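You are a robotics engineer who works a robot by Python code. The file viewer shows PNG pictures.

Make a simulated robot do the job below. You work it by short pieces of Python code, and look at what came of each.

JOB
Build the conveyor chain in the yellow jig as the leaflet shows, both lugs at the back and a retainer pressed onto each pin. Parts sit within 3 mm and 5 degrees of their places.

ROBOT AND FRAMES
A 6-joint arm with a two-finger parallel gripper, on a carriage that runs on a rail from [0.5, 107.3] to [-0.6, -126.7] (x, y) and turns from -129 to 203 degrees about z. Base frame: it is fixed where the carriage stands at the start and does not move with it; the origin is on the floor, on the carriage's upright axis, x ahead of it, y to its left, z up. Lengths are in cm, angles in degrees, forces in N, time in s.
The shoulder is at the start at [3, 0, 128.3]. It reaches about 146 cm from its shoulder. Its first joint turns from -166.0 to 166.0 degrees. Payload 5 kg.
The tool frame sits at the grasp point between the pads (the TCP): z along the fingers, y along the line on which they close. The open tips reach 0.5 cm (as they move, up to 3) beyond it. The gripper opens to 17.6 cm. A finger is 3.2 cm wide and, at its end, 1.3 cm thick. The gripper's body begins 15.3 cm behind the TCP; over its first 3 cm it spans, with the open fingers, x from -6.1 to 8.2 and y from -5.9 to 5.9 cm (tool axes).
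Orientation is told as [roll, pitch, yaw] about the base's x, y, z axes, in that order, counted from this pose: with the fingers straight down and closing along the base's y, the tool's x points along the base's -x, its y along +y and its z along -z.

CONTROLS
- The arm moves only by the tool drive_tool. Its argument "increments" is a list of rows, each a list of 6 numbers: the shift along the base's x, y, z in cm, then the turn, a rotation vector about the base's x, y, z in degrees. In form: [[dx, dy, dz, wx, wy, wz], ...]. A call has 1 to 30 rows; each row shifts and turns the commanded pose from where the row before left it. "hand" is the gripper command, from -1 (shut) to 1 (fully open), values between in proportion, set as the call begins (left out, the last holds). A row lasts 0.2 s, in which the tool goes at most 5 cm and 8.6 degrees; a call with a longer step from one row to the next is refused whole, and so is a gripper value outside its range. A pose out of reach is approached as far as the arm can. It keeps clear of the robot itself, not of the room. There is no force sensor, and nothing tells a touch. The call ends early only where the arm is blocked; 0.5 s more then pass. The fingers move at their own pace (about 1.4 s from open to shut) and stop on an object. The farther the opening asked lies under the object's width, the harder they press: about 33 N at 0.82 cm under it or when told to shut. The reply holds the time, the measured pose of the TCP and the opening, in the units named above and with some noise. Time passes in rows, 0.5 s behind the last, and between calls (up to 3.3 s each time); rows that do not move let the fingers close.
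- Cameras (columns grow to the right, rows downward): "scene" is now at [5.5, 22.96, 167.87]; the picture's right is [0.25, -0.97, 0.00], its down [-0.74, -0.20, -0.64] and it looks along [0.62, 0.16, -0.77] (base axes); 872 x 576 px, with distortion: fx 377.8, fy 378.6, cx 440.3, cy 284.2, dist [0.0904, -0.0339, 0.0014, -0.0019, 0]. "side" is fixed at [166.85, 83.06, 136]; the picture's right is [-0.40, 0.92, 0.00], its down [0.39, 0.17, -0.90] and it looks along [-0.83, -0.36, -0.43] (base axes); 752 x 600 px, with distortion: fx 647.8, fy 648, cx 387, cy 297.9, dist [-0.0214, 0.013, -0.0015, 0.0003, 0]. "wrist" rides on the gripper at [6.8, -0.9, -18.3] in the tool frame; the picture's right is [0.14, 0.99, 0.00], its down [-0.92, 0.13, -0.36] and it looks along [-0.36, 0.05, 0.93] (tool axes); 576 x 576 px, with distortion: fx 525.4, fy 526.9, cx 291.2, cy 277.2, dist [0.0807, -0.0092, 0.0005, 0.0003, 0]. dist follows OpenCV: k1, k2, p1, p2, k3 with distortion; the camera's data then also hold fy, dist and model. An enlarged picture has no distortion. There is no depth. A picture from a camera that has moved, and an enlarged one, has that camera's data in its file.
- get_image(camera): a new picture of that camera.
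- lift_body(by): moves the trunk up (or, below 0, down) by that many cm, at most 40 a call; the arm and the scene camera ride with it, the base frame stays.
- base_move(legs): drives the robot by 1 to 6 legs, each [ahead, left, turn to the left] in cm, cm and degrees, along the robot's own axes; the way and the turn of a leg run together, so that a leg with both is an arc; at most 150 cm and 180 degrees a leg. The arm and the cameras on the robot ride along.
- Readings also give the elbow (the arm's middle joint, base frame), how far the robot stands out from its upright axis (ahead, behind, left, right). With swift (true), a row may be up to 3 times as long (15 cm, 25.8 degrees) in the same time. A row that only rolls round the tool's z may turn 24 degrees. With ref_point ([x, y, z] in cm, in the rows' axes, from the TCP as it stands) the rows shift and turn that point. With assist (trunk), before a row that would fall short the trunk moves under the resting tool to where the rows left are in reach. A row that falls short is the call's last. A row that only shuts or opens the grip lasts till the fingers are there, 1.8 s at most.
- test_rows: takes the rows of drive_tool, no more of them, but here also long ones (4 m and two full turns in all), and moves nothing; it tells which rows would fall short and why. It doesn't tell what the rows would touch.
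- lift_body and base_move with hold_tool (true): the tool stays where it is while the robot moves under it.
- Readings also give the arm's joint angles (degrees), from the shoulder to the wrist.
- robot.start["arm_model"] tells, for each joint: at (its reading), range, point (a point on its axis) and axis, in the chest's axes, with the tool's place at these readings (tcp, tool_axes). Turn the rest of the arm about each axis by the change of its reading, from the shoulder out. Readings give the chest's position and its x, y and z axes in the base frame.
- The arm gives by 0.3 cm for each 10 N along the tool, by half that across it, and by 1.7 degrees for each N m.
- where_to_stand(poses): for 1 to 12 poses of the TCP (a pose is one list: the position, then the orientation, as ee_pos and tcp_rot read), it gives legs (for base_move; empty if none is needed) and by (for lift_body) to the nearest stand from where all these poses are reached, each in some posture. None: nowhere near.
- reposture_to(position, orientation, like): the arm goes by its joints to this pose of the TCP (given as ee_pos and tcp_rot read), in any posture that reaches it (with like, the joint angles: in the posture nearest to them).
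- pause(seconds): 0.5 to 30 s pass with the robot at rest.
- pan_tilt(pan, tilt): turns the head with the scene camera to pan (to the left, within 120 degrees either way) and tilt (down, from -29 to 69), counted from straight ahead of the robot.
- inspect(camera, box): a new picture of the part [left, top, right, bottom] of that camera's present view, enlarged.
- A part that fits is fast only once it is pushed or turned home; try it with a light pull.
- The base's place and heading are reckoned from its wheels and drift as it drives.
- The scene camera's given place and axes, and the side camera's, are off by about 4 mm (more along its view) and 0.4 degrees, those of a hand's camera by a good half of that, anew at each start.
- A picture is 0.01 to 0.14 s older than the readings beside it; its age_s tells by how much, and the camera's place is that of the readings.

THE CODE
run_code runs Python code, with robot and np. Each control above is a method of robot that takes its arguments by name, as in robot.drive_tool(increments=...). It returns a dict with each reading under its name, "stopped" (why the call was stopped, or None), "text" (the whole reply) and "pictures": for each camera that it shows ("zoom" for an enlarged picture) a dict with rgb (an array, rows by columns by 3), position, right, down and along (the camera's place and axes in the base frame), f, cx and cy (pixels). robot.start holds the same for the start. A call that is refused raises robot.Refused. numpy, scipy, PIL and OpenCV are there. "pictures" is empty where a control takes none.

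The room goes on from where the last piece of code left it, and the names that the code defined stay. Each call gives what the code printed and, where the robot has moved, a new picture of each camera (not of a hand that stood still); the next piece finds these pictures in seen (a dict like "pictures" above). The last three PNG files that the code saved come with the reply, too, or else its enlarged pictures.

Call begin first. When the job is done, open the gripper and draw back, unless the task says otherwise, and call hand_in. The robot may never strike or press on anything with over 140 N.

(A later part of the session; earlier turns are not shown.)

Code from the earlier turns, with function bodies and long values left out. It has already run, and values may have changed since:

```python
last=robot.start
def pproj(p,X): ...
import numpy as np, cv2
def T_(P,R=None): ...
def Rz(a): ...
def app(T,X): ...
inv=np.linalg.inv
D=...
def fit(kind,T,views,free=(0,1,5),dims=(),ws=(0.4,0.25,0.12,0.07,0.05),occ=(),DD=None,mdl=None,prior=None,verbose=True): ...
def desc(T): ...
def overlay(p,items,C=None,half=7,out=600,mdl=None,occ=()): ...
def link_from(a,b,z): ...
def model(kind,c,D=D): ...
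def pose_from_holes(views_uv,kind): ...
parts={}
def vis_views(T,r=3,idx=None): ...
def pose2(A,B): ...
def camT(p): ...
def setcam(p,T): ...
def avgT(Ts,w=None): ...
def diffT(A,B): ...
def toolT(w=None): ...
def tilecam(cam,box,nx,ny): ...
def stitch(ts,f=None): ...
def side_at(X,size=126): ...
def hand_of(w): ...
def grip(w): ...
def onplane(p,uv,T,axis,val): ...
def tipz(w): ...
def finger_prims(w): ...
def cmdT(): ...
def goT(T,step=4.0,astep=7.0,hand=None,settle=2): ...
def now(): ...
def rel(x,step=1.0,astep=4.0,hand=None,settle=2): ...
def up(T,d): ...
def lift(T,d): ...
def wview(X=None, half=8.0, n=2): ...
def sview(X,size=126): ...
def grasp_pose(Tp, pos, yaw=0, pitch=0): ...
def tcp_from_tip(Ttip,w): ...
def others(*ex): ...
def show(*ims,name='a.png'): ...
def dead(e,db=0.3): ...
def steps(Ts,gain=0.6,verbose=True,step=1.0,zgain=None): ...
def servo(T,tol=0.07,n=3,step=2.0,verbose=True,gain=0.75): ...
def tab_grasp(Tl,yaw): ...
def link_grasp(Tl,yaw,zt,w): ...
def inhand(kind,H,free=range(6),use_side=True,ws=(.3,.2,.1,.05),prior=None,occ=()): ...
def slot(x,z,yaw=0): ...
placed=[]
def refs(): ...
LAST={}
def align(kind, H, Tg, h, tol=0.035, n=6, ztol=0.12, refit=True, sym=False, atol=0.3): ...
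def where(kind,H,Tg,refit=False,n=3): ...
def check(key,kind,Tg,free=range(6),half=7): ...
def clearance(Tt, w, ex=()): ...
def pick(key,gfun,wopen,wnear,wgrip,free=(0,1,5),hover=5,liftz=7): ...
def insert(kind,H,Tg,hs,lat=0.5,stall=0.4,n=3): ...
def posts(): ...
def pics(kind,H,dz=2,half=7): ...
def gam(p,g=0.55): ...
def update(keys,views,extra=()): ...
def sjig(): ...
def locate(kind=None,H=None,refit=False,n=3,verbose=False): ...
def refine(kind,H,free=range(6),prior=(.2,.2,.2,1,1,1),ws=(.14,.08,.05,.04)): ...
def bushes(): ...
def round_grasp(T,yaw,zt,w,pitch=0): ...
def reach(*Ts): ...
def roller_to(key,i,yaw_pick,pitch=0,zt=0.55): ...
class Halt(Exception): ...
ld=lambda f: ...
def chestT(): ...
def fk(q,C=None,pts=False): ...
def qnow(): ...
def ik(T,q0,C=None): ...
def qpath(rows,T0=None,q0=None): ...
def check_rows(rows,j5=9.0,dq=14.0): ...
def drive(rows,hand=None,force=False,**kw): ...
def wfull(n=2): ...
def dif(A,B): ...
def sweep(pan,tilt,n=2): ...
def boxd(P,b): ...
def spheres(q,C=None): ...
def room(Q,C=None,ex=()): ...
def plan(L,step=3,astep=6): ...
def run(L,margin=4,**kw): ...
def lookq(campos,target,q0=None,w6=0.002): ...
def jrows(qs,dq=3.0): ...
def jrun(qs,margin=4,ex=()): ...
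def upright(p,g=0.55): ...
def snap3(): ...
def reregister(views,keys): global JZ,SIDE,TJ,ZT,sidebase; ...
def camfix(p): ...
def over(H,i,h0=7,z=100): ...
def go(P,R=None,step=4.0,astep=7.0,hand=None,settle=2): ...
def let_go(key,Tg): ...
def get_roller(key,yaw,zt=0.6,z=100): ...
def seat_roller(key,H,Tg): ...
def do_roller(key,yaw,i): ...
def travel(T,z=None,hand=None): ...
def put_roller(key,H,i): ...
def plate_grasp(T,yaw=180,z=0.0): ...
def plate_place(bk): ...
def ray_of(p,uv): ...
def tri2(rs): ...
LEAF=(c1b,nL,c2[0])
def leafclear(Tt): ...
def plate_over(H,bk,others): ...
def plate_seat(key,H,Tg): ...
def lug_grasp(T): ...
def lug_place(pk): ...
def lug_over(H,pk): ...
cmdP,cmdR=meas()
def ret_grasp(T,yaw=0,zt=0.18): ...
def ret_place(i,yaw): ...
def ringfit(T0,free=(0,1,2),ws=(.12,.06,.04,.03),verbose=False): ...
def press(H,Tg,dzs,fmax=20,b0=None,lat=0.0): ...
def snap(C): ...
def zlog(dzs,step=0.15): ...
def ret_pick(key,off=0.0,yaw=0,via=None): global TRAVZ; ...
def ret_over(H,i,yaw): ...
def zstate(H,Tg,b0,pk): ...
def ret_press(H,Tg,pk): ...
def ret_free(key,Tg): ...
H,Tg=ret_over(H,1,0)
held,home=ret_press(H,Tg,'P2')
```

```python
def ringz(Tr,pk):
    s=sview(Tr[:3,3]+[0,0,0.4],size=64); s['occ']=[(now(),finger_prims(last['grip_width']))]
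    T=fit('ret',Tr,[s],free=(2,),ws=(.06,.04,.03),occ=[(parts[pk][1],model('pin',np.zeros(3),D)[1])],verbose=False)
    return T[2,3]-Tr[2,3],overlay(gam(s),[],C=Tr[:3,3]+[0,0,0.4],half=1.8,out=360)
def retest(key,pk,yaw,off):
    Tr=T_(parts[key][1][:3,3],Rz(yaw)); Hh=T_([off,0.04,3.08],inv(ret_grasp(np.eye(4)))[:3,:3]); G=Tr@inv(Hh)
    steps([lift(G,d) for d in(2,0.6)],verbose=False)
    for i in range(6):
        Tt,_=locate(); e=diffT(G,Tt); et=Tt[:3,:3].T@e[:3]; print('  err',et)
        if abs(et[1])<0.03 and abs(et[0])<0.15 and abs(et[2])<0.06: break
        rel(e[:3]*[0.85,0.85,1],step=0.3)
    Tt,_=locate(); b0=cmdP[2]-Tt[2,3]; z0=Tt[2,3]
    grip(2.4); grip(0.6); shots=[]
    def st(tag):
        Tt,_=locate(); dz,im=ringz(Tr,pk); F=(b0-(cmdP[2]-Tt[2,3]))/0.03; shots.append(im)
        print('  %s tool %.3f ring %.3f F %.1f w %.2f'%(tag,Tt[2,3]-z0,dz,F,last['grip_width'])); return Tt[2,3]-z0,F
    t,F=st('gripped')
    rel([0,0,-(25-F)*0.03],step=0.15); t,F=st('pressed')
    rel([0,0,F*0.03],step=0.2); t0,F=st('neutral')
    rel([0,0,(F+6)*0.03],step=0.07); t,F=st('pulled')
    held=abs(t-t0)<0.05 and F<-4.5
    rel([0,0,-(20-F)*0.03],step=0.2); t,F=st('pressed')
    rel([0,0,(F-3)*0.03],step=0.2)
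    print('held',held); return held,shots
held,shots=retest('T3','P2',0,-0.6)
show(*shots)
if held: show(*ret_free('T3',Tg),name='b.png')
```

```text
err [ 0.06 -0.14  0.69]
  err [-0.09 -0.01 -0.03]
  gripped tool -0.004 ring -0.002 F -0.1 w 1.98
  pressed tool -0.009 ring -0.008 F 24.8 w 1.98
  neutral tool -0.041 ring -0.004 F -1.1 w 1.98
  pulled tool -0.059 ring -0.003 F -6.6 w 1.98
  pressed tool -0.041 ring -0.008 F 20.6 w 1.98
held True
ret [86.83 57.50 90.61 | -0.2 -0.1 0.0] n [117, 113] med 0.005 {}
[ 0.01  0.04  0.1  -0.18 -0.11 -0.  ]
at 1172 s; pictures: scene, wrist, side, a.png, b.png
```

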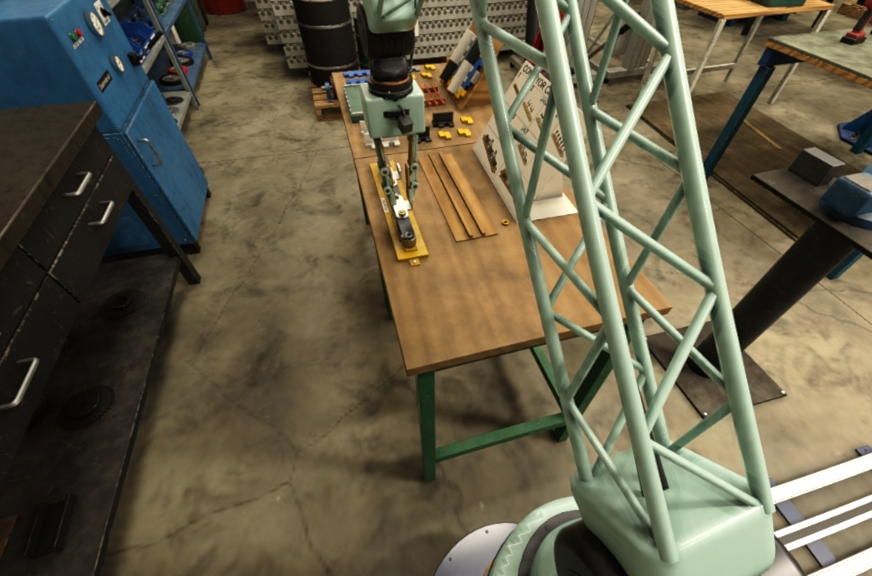

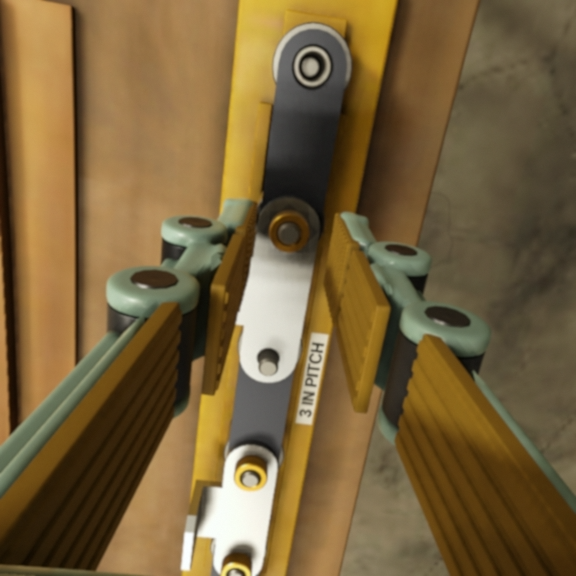

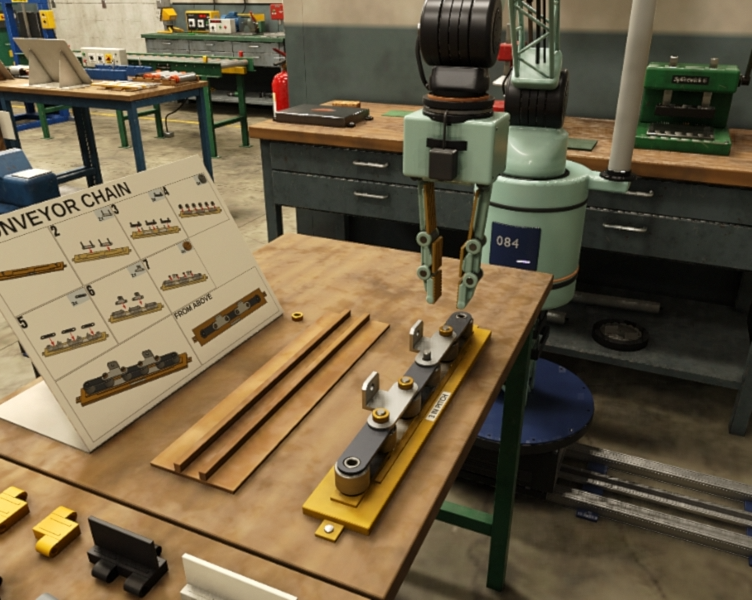

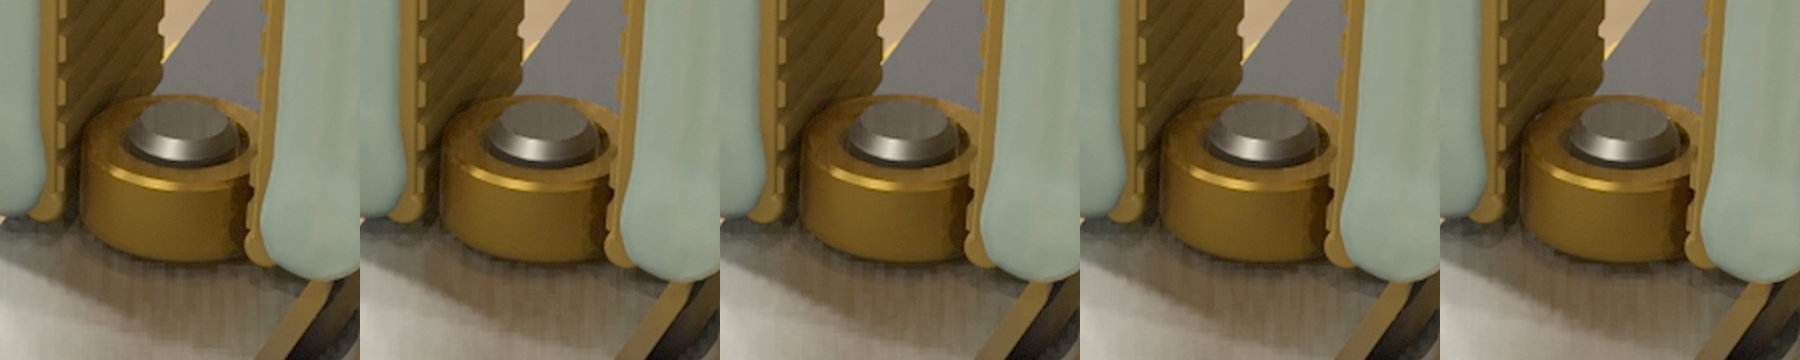

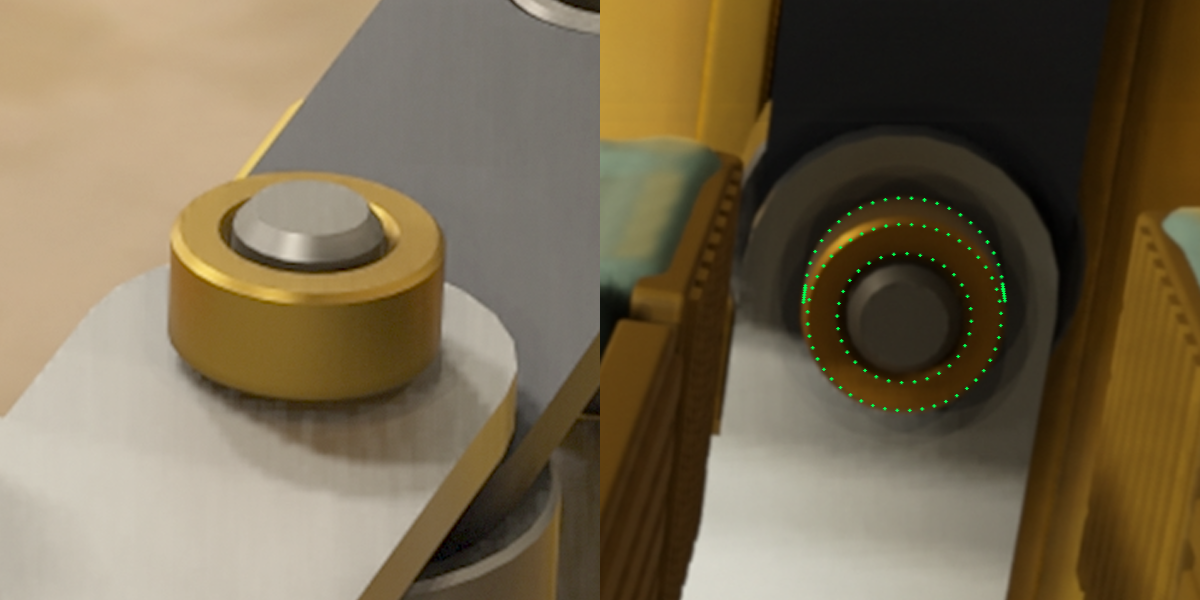

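```python
G=ret_grasp(parts['T4'][1],-90,0.2)
go([cmdP[0],cmdP[1],101],step=2.5,settle=0); go([80,42,101],[0,0,-90],hand=hand_of(3.4),settle=0)
travel(up(G,5),z=101); servo(up(G,5),n=1)
C=parts['T4'][1][:3,3]+[0,0,0.5]
w=wview(C,half=7); T=fit('ret',parts['T4'][1],[w],free=(0,1),ws=(.25,.12,.06,.05)); parts['T4'][1]=T
G=ret_grasp(T,-90,0.2)
im=overlay(w,[('ret',T)],C=C,half=6,out=800)
uv0=pproj(w,C); sc_=800/(2*6*w['f']/np.linalg.norm(C-w['position']))
for sgn in(-1,1):
    P=app(G,np.array([[x,sgn*y,2.97] for x,y in((-1.6,1.7),(1.6,1.7),(1.6,3.0),(-1.6,3.0))]))
    cv2.polylines(im,[((pproj(w,P)-uv0)*sc_+400).astype(np.int32)],True,(255,0,0),2)
show(im)
```

```text
servo 1 err [-0.07 -0.01 -0.02  0.28 -0.27  0.36] bias [ 0.18 -0.05  0.02 -0.39  0.27 -0.46]
ret [82.03 29.20 84.91 | 0.0 0.0 -0.1] n [121] med 0.005 {}
at 1179 s; pictures: scene, wrist, side, a.png
```

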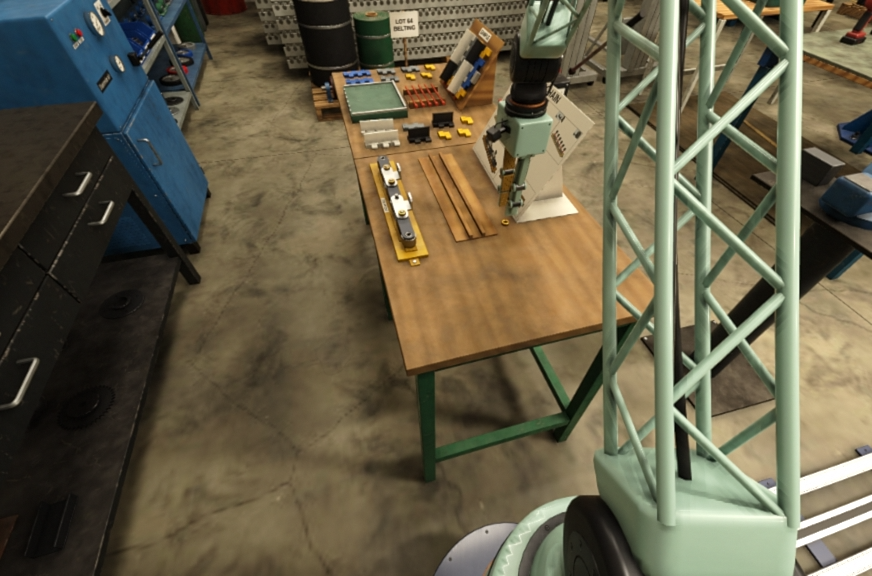

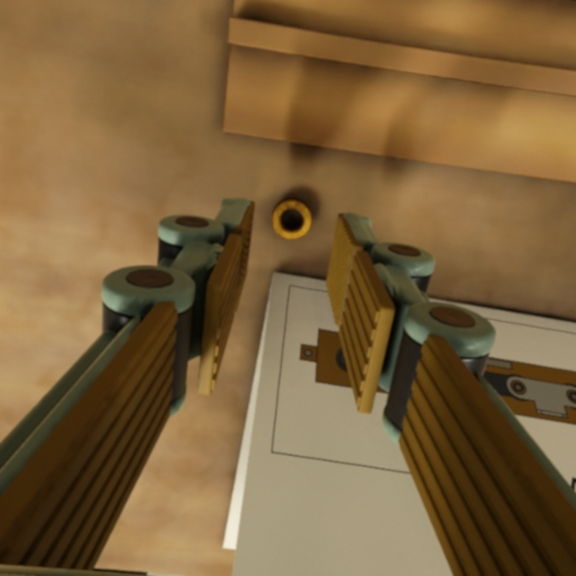

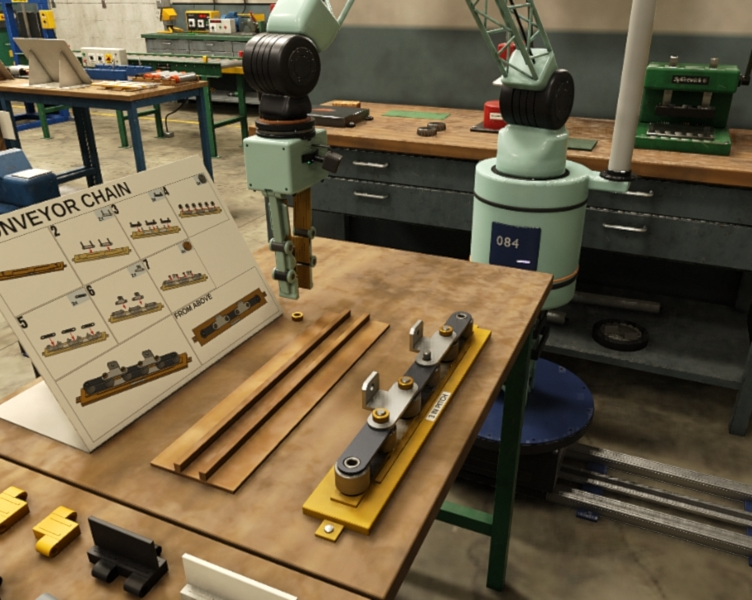

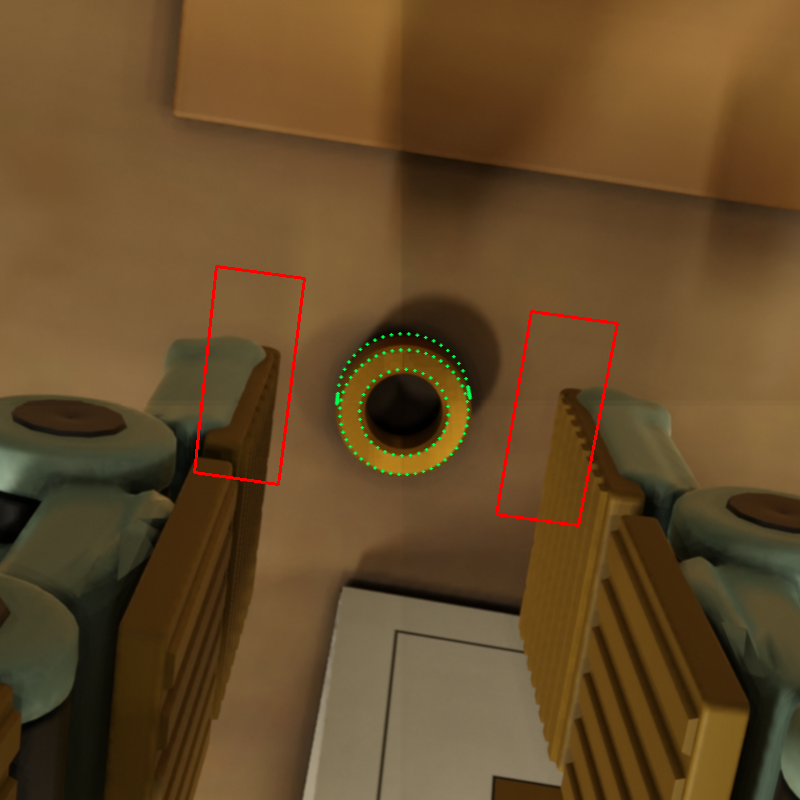

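```python
TRAVZ=90
try: H=pick('T4',lambda T:ret_grasp(T,-90,0.2),3.4,2.4,0.6,free=(0,1),hover=3,liftz=11)
finally: TRAVZ=101
assert abs(last['grip_width']-2.0)<0.12
H=T_(H[:3,3],inv(ret_grasp(np.eye(4)))[:3,:3]); H[1,3]=0.04; print(desc(H))
go([78,42,101],[0,0,-90],step=3,settle=0)
H,Tg=ret_over(H,2,20)
show(*pics('ret',H,dz=0,half=3))
```

```text
tool [  0.   0. -90.] clear [(9.0, 'B1'), (9.0, 'B2'), (9.0, 'B3')]
servo 1 err [-0.12  0.05 -0.04  0.29 -0.28  0.3 ] bias [ 0.2  -0.12 -0.03 -0.39  0.36 -0.4 ]
ret [82.02 29.28 84.91 | 0.0 0.0 -0.1] n [120] med 0.004 {}
servo 2 err [-0.04  0.12 -0.02 -0.21 -0.08 -0.21] bias [ 0.25 -0.19 -0.08  0.11  0.28 -0.03]
width 2.02 [-0.04  0.12 -0.03 -0.2  -0.08 -0.21]
[-0.11 0.04 3.06 | 180.0 0.0 180.0]
tab clearance [(0.68, 'L2'), (0.7, 'L2')]
servo 1 err [-0.16  0.04  0.01 -0.07  0.17  0.25] bias [ 0.31 -0.2  -0.03  0.07 -0.2  -0.32]
   P2 [-7.63 0.03 0.13 | -0.0 -0.0 -0.3] moved [ 0.01  0.01 -0.21]
   L2 [-7.61 0.00 4.04 | 0.2 -0.0 179.7] moved [-0.01  0.01 -0.2 ]
ret [94.36 57.51 95.63 | 0.0 0.2 20.2] n [116, 111] med 0.007 {}
in hand [-0.11 0.04 3.06 | 180.0 0.0 180.0] -> [-0.13 0.04 2.96 | 180.0 0.0 180.0] 2.02 vis-read [0.07 0.04 0.02]
at 1199 s; pictures: scene, wrist, side, a.png
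```

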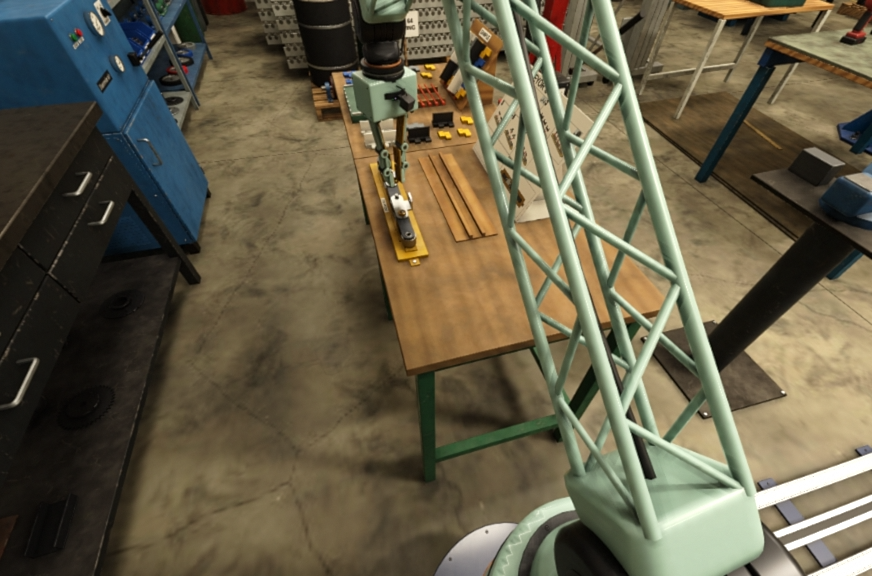

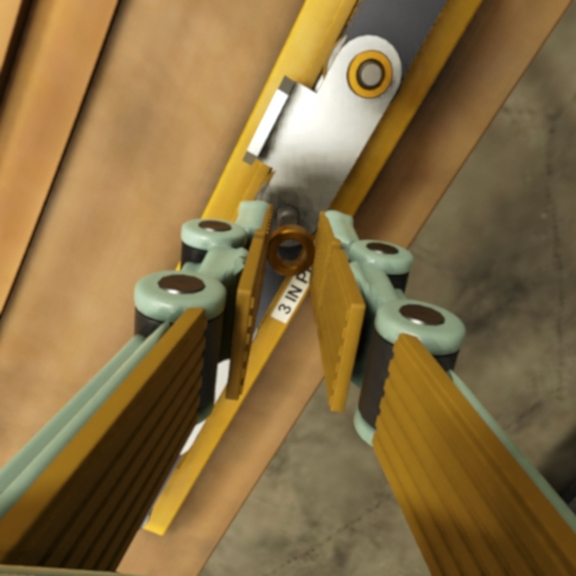

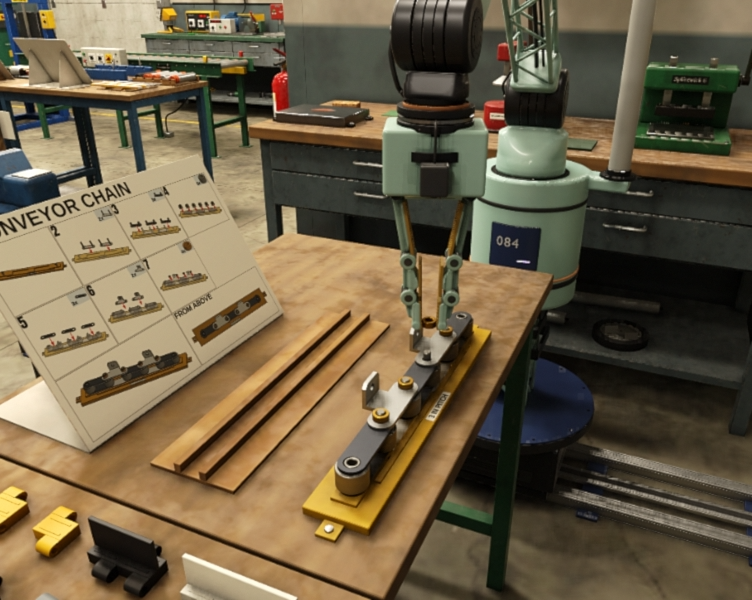

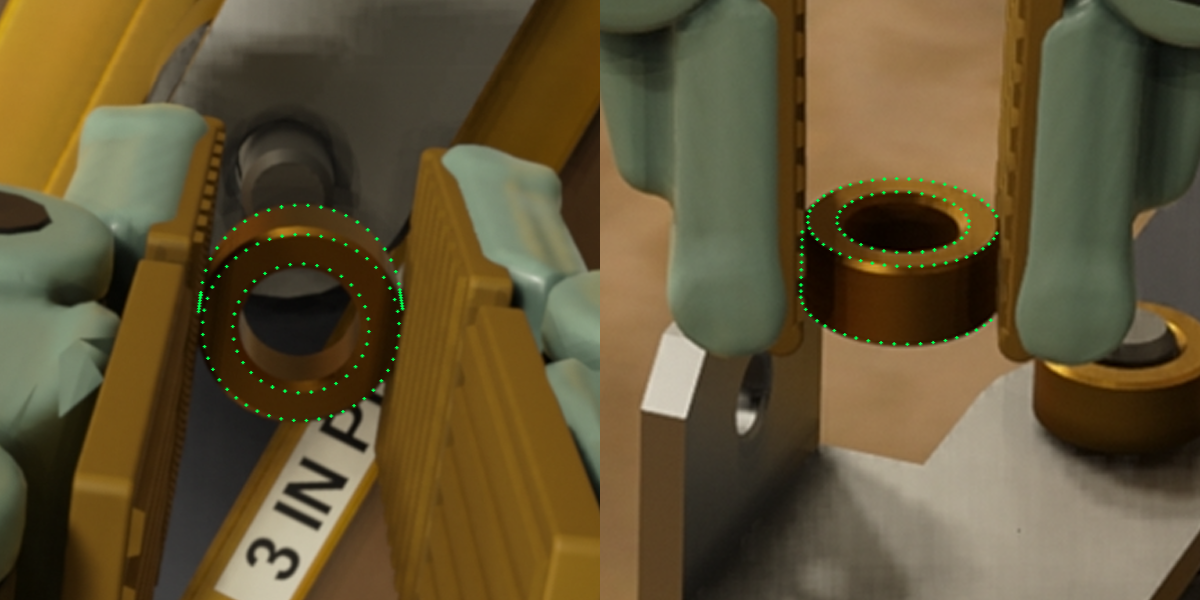

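```python
held,home=ret_press(H,Tg,'P2')
if held: show(*ret_free('T4',Tg))
else: show(*pics('ret',H,dz=0,half=3))
```

```text
align 0 err [ 0.01  0.06  0.28 -0.06  0.12 -0.  ] vis-read [ 0.06  0.01 -0.04]
  align 1 err [-0.03 -0.04 -0.03 -0.05  0.21 -0.  ] vis-read [ 0.04  0.04 -0.03]
  align 2 err [-0.03 -0.04 -0.03 -0.06  0.2  -0.  ] vis-read [ 0.04  0.04 -0.04]
  cmd 94.44 by tool 1.122 ring 1.045 F 2.4 lat [-0.03 -0.04]
  cmd 94.02 by tool 0.688 ring 0.607 F 2.0 lat [-0.02  0.03]
  cmd 93.63 by tool 0.257 ring 0.164 F 0.6 lat [-0.02  0.03]
  cmd 93.18 by tool 0.167 ring 0.090 F 12.0 lat [-0.01 -0.  ]
  cmd 93.00 by tool 0.170 ring 0.088 F 18.1 lat [-0.01 -0.01]
  cmd 92.74 by tool 0.164 ring 0.085 F 26.8 lat [-0.01 -0.  ]
  cmd 93.54 by tool 0.173 ring 0.092 F 0.3 lat [-0.01 -0.01]
  cmd 93.70 by tool 0.181 ring 0.094 F -4.7 lat [-0.01 -0.01]
home 0.085 held True
  cmd 92.90 by tool 0.169 ring 0.084 F 21.6 lat [-0.01 -0.01]
ret [94.46 57.41 90.60 | -0.1 -0.1 20.0] n [116, 113] med 0.005 {}
[ 0.01 -0.    0.09 -0.12 -0.1   0.  ]
at 1217 s; pictures: scene, wrist, side, a.png
```

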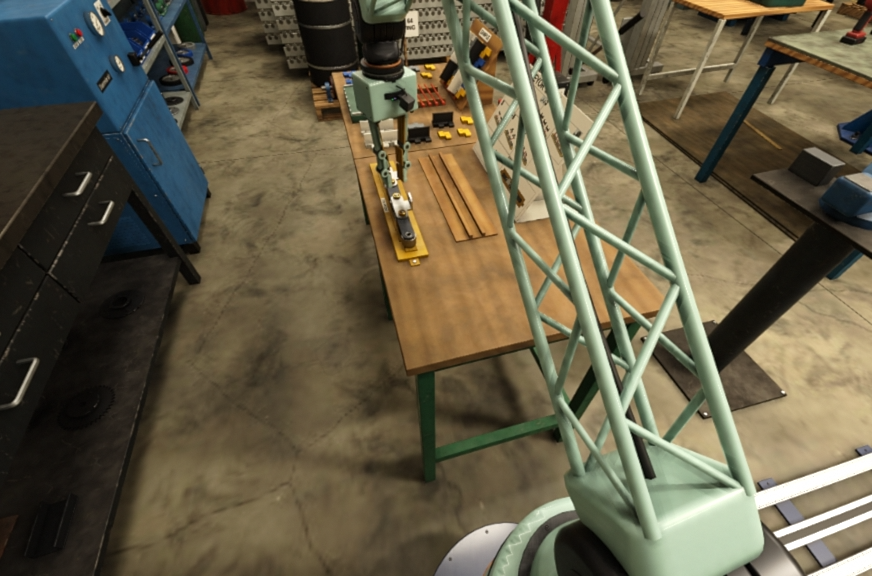

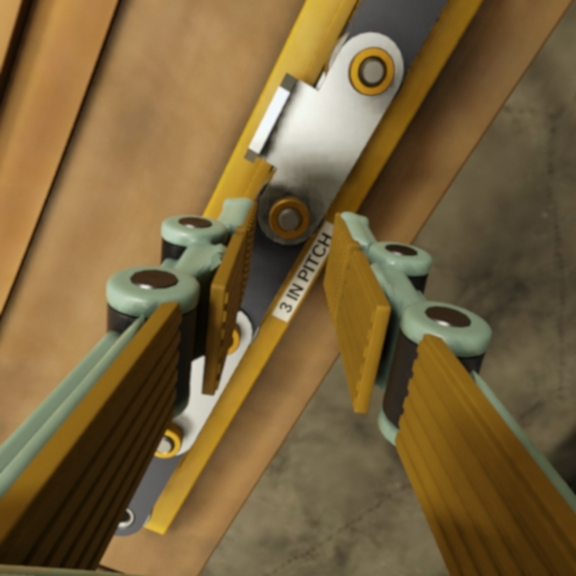

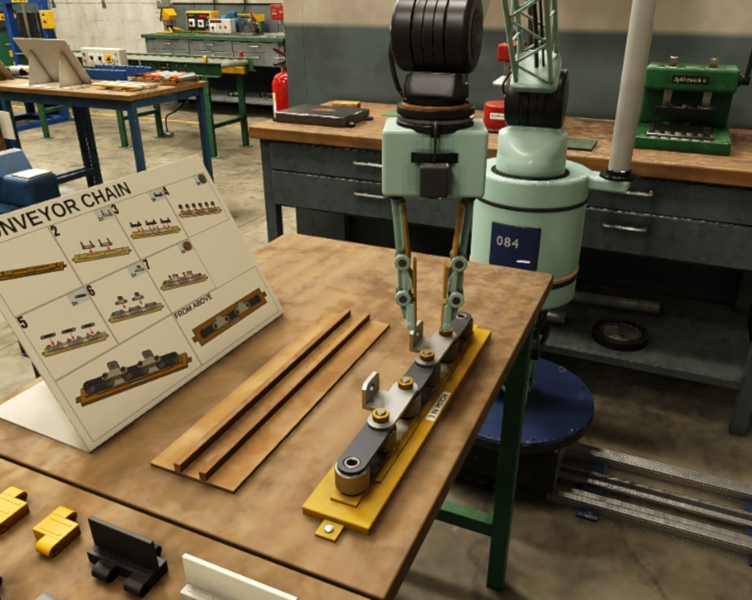

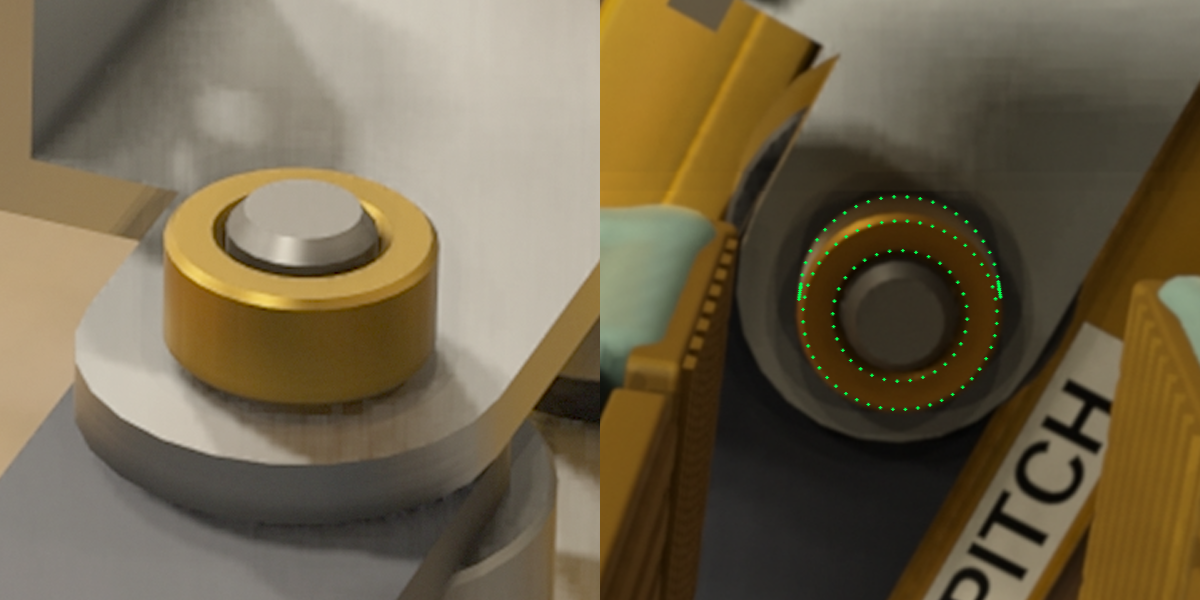

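```python
def recheck(key,pk,yaw,off):
    Tr=T_(parts[key][1][:3,3],Rz(yaw)); Hh=T_([off,0.04,3.08],inv(ret_grasp(np.eye(4)))[:3,:3]); G=Tr@inv(Hh)
    travel(lift(G,4.5),z=100); servo(lift(G,4.5),n=1,verbose=False)
    steps([lift(G,d) for d in(2,0.6)],verbose=False)
    for i in range(7):
        Tt,_=locate(); e=diffT(G,Tt); et=Tt[:3,:3].T@e[:3]
        if abs(et[1])<0.03 and abs(et[0])<0.15 and abs(et[2])<0.06: break
        rel(e[:3]*[0.85,0.85,1],step=0.3)
    print(key,'centring error',et)
    Tt,_=locate(); b0=cmdP[2]-Tt[2,3]; z0=Tt[2,3]
    grip(2.4); grip(0.6); shots=[]
    def st(tag):
        Tt,_=locate(); dz,im=ringz(Tr,pk); F=(b0-(cmdP[2]-Tt[2,3]))/0.03; shots.append(im)
        print('  %s tool %.3f ring %.3f F %.1f w %.2f'%(tag,Tt[2,3]-z0,dz,F,last['grip_width'])); return Tt[2,3]-z0,F
    t0,F=st('gripped')
    rel([0,0,0.16],step=0.06); t,F=st('pulled')
    held=abs(t-t0)<0.06
    rel([0,0,-(24-F)*0.03],step=0.2); t,F=st('pressed')
    rel([0,0,(F-3)*0.03],step=0.2)
    grip(2.5); grip(3.2); rel([0,0,5],step=1.0)
    print('  held',held); return held,shots
h4,s4=recheck('T4','P2',20,0)
h1,s1=recheck('T1','P1',22,0)
show(np.vstack([np.hstack(s4),np.hstack(s1)]))
```

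```text
T4 centring error [-0.03  0.01 -0.06]
  gripped tool -0.010 ring 0.001 F -0.3 w 1.99
  pulled tool -0.020 ring 0.010 F -6.0 w 1.99
  pressed tool -0.029 ring 0.002 F 23.7 w 1.99
  held True
T1 centring error [-0.01  0.02  0.02]
  gripped tool -0.024 ring -0.001 F -0.8 w 1.99
  pulled tool -0.020 ring -0.001 F -6.0 w 1.99
  pressed tool -0.020 ring -0.003 F 24.0 w 1.99
  held True
at 1251 s; pictures: scene, wrist, side, a.png
```

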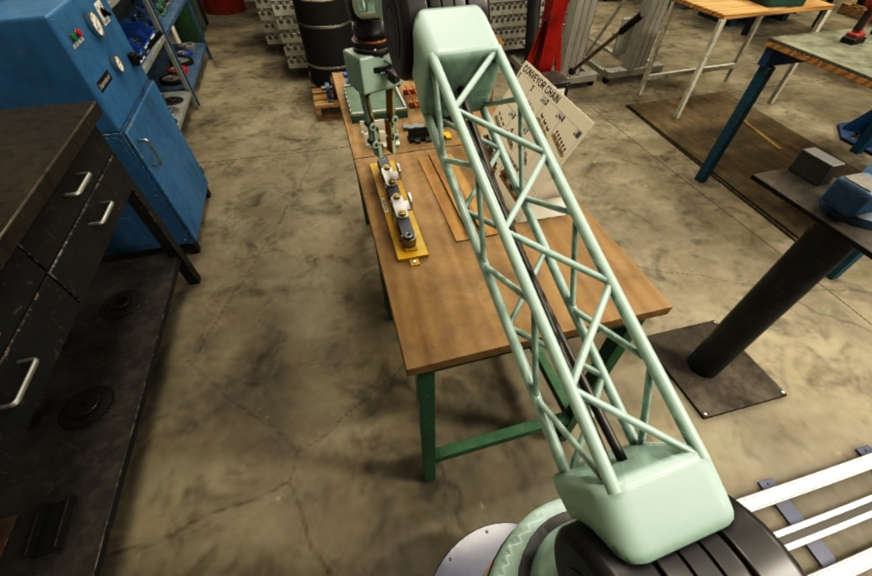

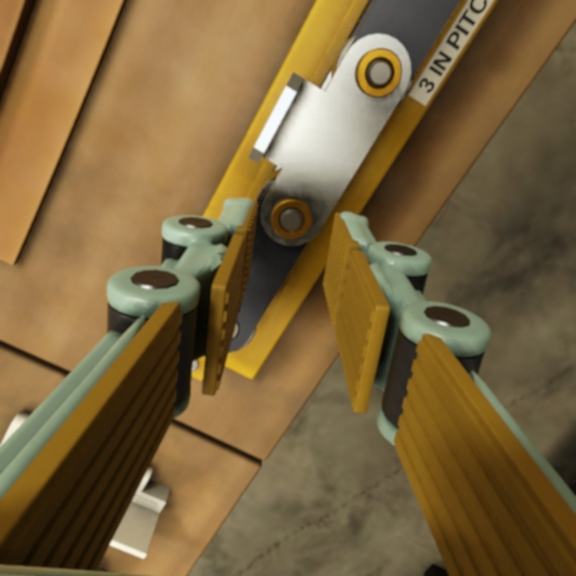

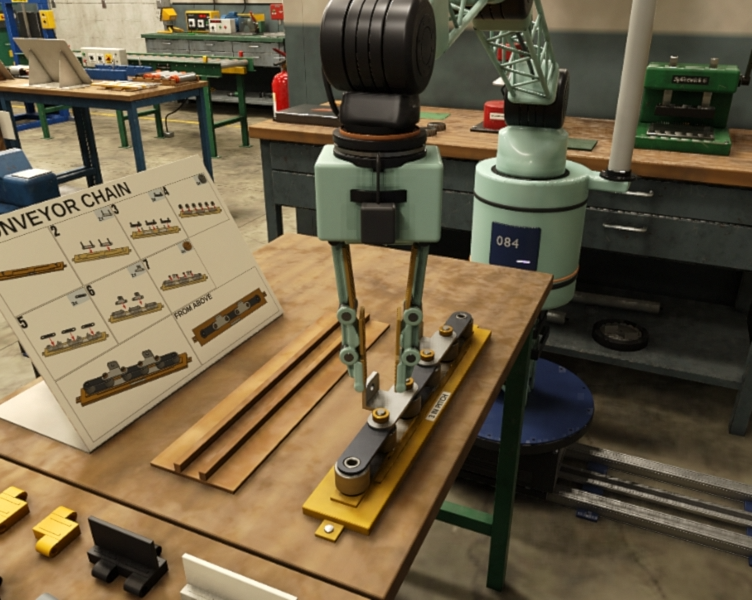

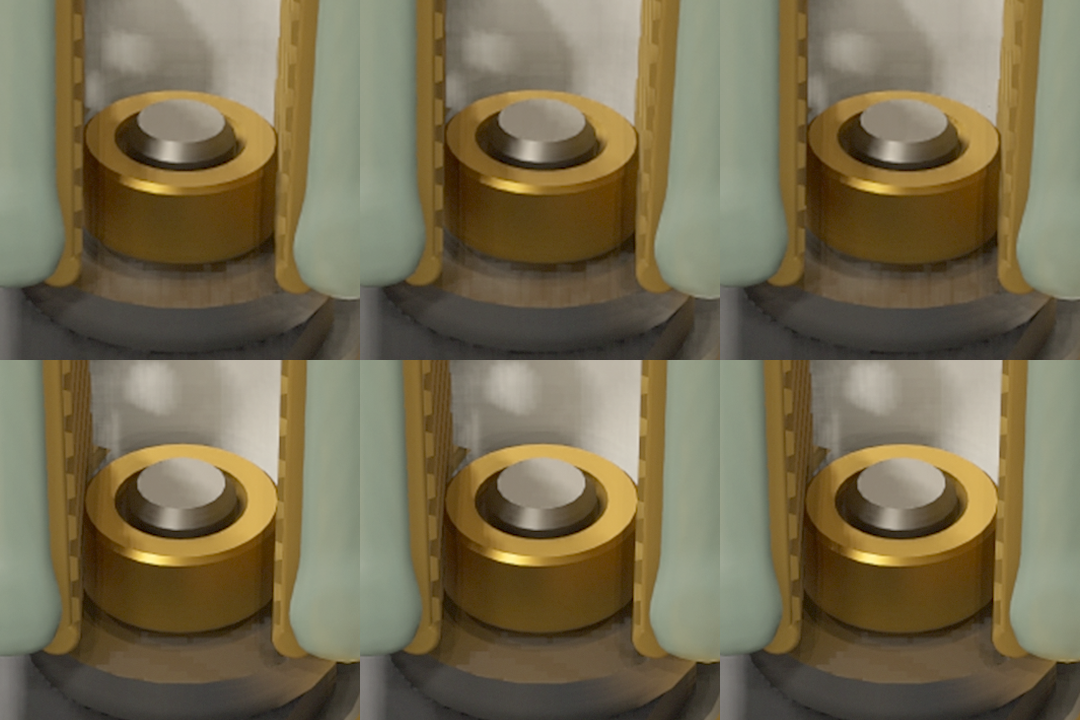

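```python
go([cmdP[0],cmdP[1],104],step=2.5); go([106,57.4,106],[0,0,0],hand=1.0)
grip(17.6)
W=[];ims=[]
for x in(106,96,86):
    go([x,57.4,106],[0,0,0]); locate(); W.append(LAST['w'])
    ims.append(cv2.resize(LAST['w']['rgb'],(620,620),interpolation=cv2.INTER_AREA))
go([66,50,112],[0,0,0])
J=parts['J'][1]
nom={'P2':(-7.62,.12),'P1':(7.62,.12),'B1':(-15.24,.62),'B2':(0,.62),'B3':(15.24,.62),'R6':(-19.05,1.11),'R1':(-11.43,1.11),'R2':(-3.81,1.11),'R3':(3.81,1.11),'R5':(11.43,1.11),'R4':(19.05,1.11),'I1':(-15.24,3.52),'I2':(0,3.52),'I3':(15.24,3.52),'L2':(-7.62,4.04),'L1':(7.62,4.04),'T3':(-11.43,4.6),'T4':(-3.81,4.6),'T2':(3.81,4.6),'T1':(11.43,4.6)}
for k,(x,z) in nom.items():
    kd,T0=parts[k]; oc=[(parts[j][1],model(parts[j][0],np.zeros(3),D)[1]) for j in ['J']+placed if j!=k]
    s=sview(T0[:3,3]+[0,0,1.5]); w=W[int(np.argmin([abs(T0[0,3]-c) for c in(110,98,86)]))]
    T=fit(kd,T0,[w,s],free=range(5) if kd in('roller','ret') else range(6),ws=(.08,.05,.04),occ=oc,verbose=False,prior=[.1,.1,.1,1,1,1])
    L=inv(J)@T; tilt=np.degrees(np.arccos(min(1,L[2,2]))); yaw=(np.degrees(np.arctan2(L[1,0],L[0,0]))+90)%180-90
    print(k,kd,'off mm',np.round((L[:3,3]-[x,0,z])*10,1),'tilt %.1f'%tilt,'' if kd in('roller','ret') else 'yaw %.1f'%yaw)
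show(*ims)
z=robot.inspect(camera='side',box=[290,295,510,545])['pictures']['zoom']['rgb']; show(z,name='b.png')
```

```text
P2 pin off mm [-0.1  0.3 -0.1] tilt 0.1 yaw -0.3
P1 pin off mm [-0.1 -0.8 -0. ] tilt 0.3 yaw -0.0
B1 bush off mm [-0.4  0.1 -0.1] tilt 0.7 yaw 0.1
B2 bush off mm [-0.1  2.1  0.6] tilt 7.8 yaw 0.8
B3 bush off mm [-0.1 -0.4  0.3] tilt 0.5 yaw 0.1
R6 roller off mm [-0.   0.6  0.2] tilt 0.3 
R1 roller off mm [-0.7  0.9  0.1] tilt 0.5 
R2 roller off mm [-0.6  0.2  0.4] tilt 1.0 
R3 roller off mm [-0.   1.7  0.9] tilt 0.2 
R5 roller off mm [ 0.5 -0.6  0.3] tilt 0.1 
R4 roller off mm [ 0.2 -0.5  0.3] tilt 0.2 
I1 plate off mm [-0.2  0.7  0. ] tilt 0.3 yaw 0.2
I2 plate off mm [ 0.  -0.3 -0.1] tilt 0.5 yaw 0.2
I3 plate off mm [ 0.2 -0.8  0.2] tilt 0.3 yaw 0.3
L2 lug off mm [ 0.1  0.2 -0. ] tilt 0.1 yaw -0.4
L1 lug off mm [ 0.2 -0.3 -0. ] tilt 0.3 yaw 0.4
T3 ret off mm [-0.1  0.7  0.4] tilt 0.3 
T4 ret off mm [0.  0.2 0.3] tilt 0.3 
T2 ret off mm [-0.  -0.4  0.4] tilt 0.4 
T1 ret off mm [ 0.1 -0.5  0.5] tilt 0.4
at 1260 s; pictures: scene, wrist, side, a.png, b.png
```

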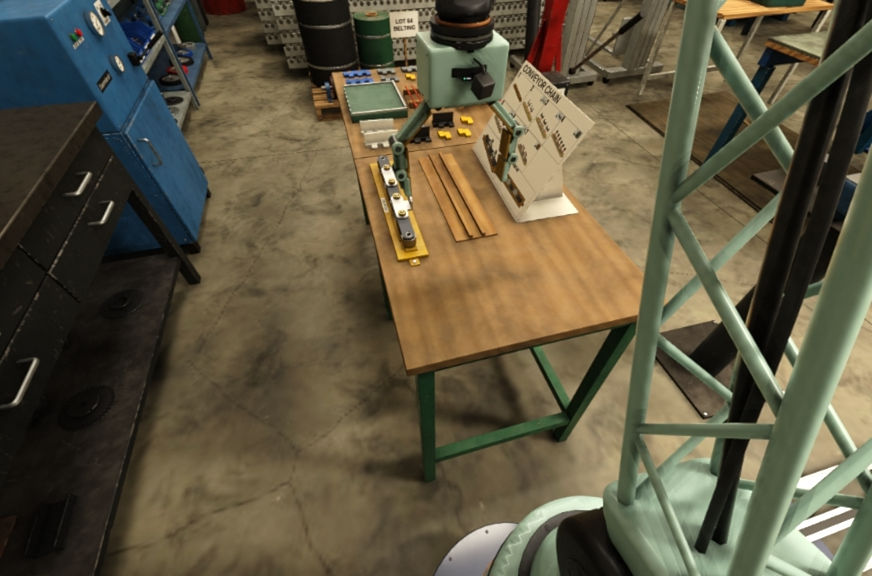

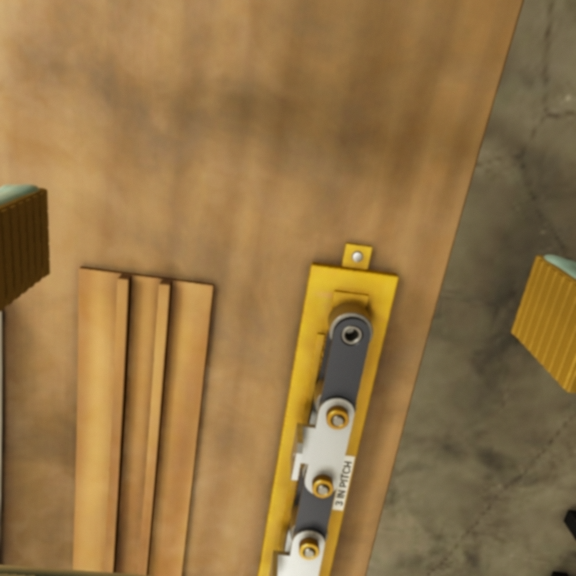

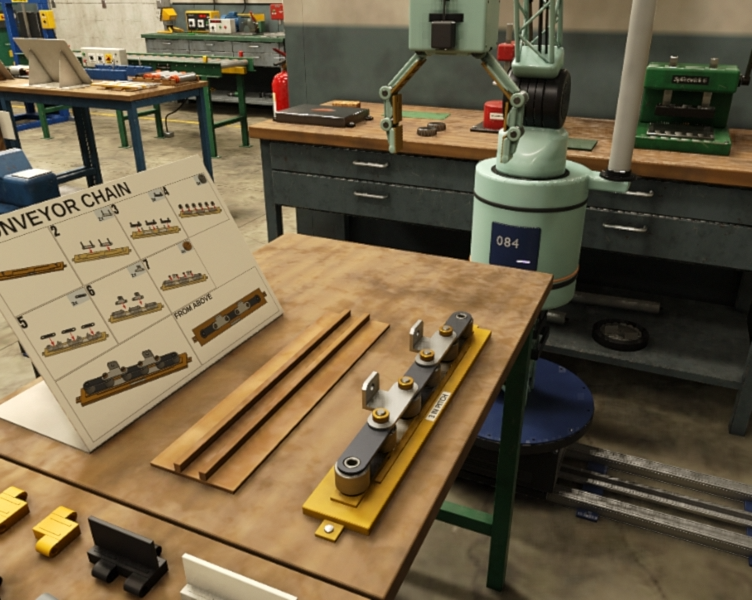

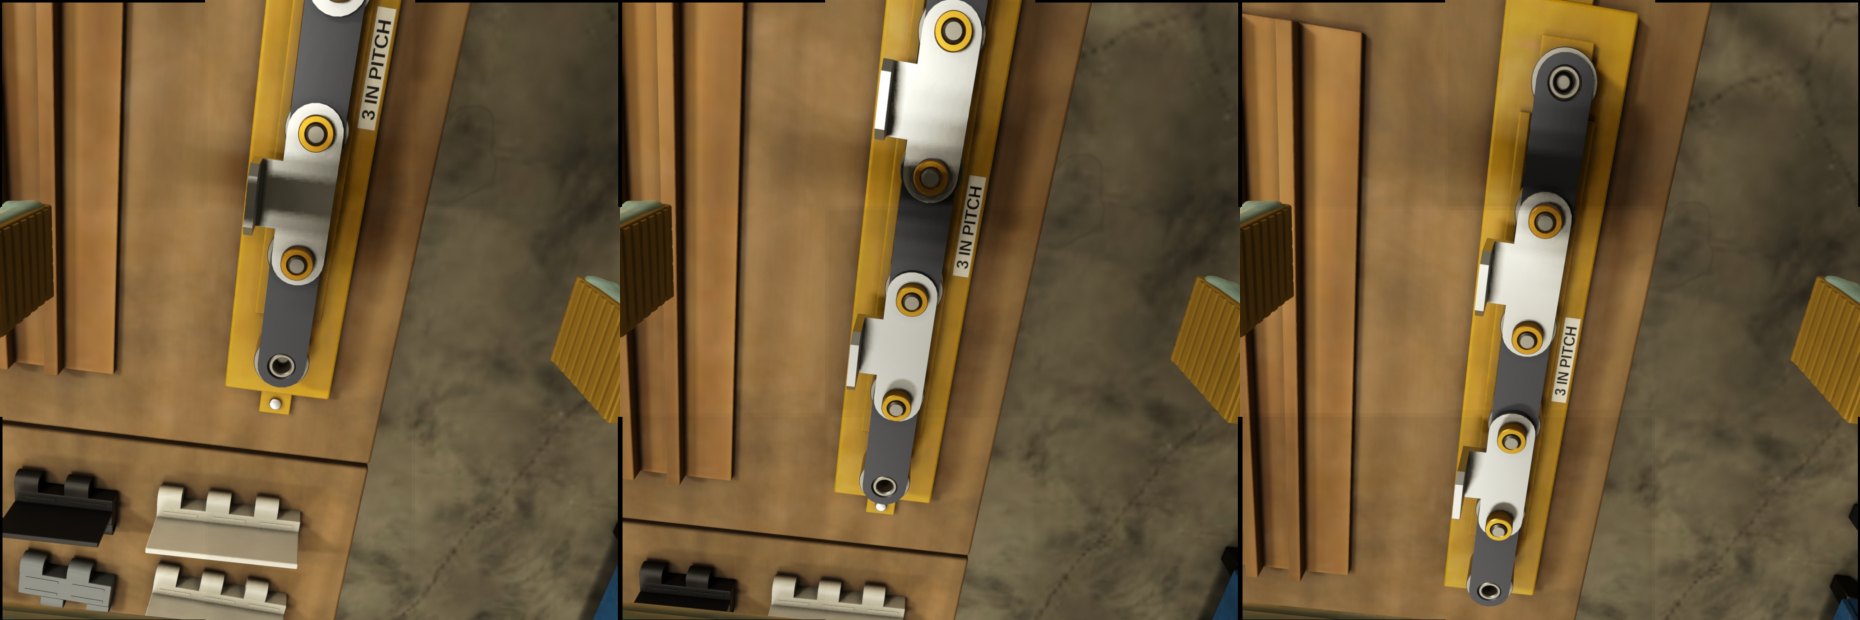

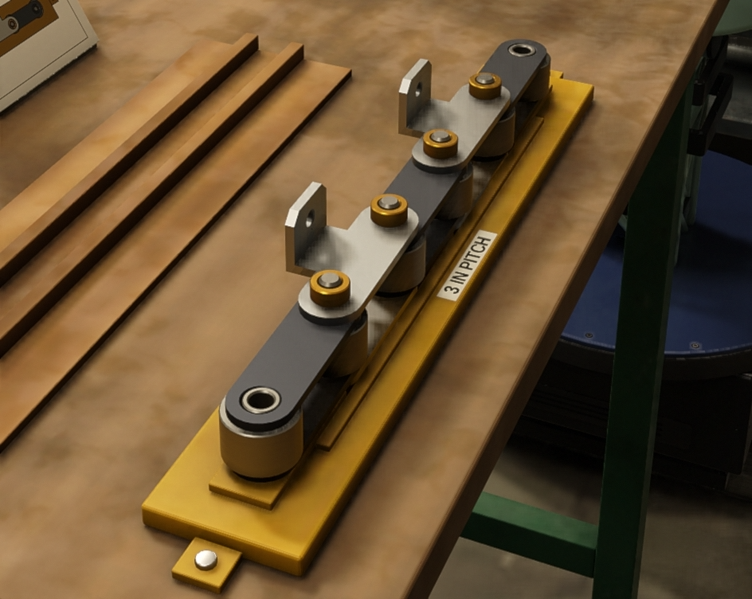

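```python
go([90,64,108],[0,0,-90],step=3,astep=6)
go([98,70,101],[0,-28,-90],step=2.5,astep=4)
locate(); w=LAST['w']; print('vis-read',LAST['d'], 'cam',w['position'])
C=parts['B2'][1][:3,3]+[0,0,1.8]
s=sview(C)
T0=parts['B2'][1]; oc=[(parts[j][1],model(parts[j][0],np.zeros(3),D)[1]) for j in ['J']+placed if j!='B2']
for k in('B2','R2','R3','I2'):
    kd,T0=parts[k]; oc=[(parts[j][1],model(parts[j][0],np.zeros(3),D)[1]) for j in ['J']+placed if j!=k]
    T=fit(kd,T0,[w,s],free=range(5) if kd=='roller' else range(6),ws=(.08,.05,.04),occ=oc,prior=[.1,.1,.1,.5,.5,.5]); print('   ',k,desc(inv(J)@T))
oc=[(parts[j][1],model(parts[j][0],np.zeros(3),D)[1]) for j in ['J']+placed if j!='B2']
a=overlay(gam(w),[],C=C,half=8,out=850); b=overlay(gam(w),[parts['B2']],C=C,half=8,out=850,occ=oc)
show(a[::-1,::-1],b[::-1,::-1])
```

```text
vis-read [-0.03  0.12  0.04  0.03  0.01  0.01] cam [ 96.72  84.71 114.12]
bush [98.29 57.48 86.53 | 5.7 -1.3 1.2] n [53, 53] med 0.011 {}
    B2 [0.02 0.11 0.55 | 5.7 -1.3 1.5]
roller [94.42 57.44 87.11 | 0.2 -0.0 0.0] n [39, 30] med 0.007 {}
    R2 [-3.85 0.04 1.13 | 0.2 -0.1 0.3]
roller [102.03 57.36 87.14 | -2.6 0.2 -0.0] n [47, 34] med 0.009 {}
    R3 [3.76 0.00 1.17 | -2.6 0.1 0.3]
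plate [98.24 57.36 89.51 | 0.3 -0.0 179.8] n [79, 72] med 0.004 {}
    I2 [-0.03 -0.01 3.53 | 0.3 0.0 -179.9]
at 1266 s; pictures: scene, wrist, side, a.png
```

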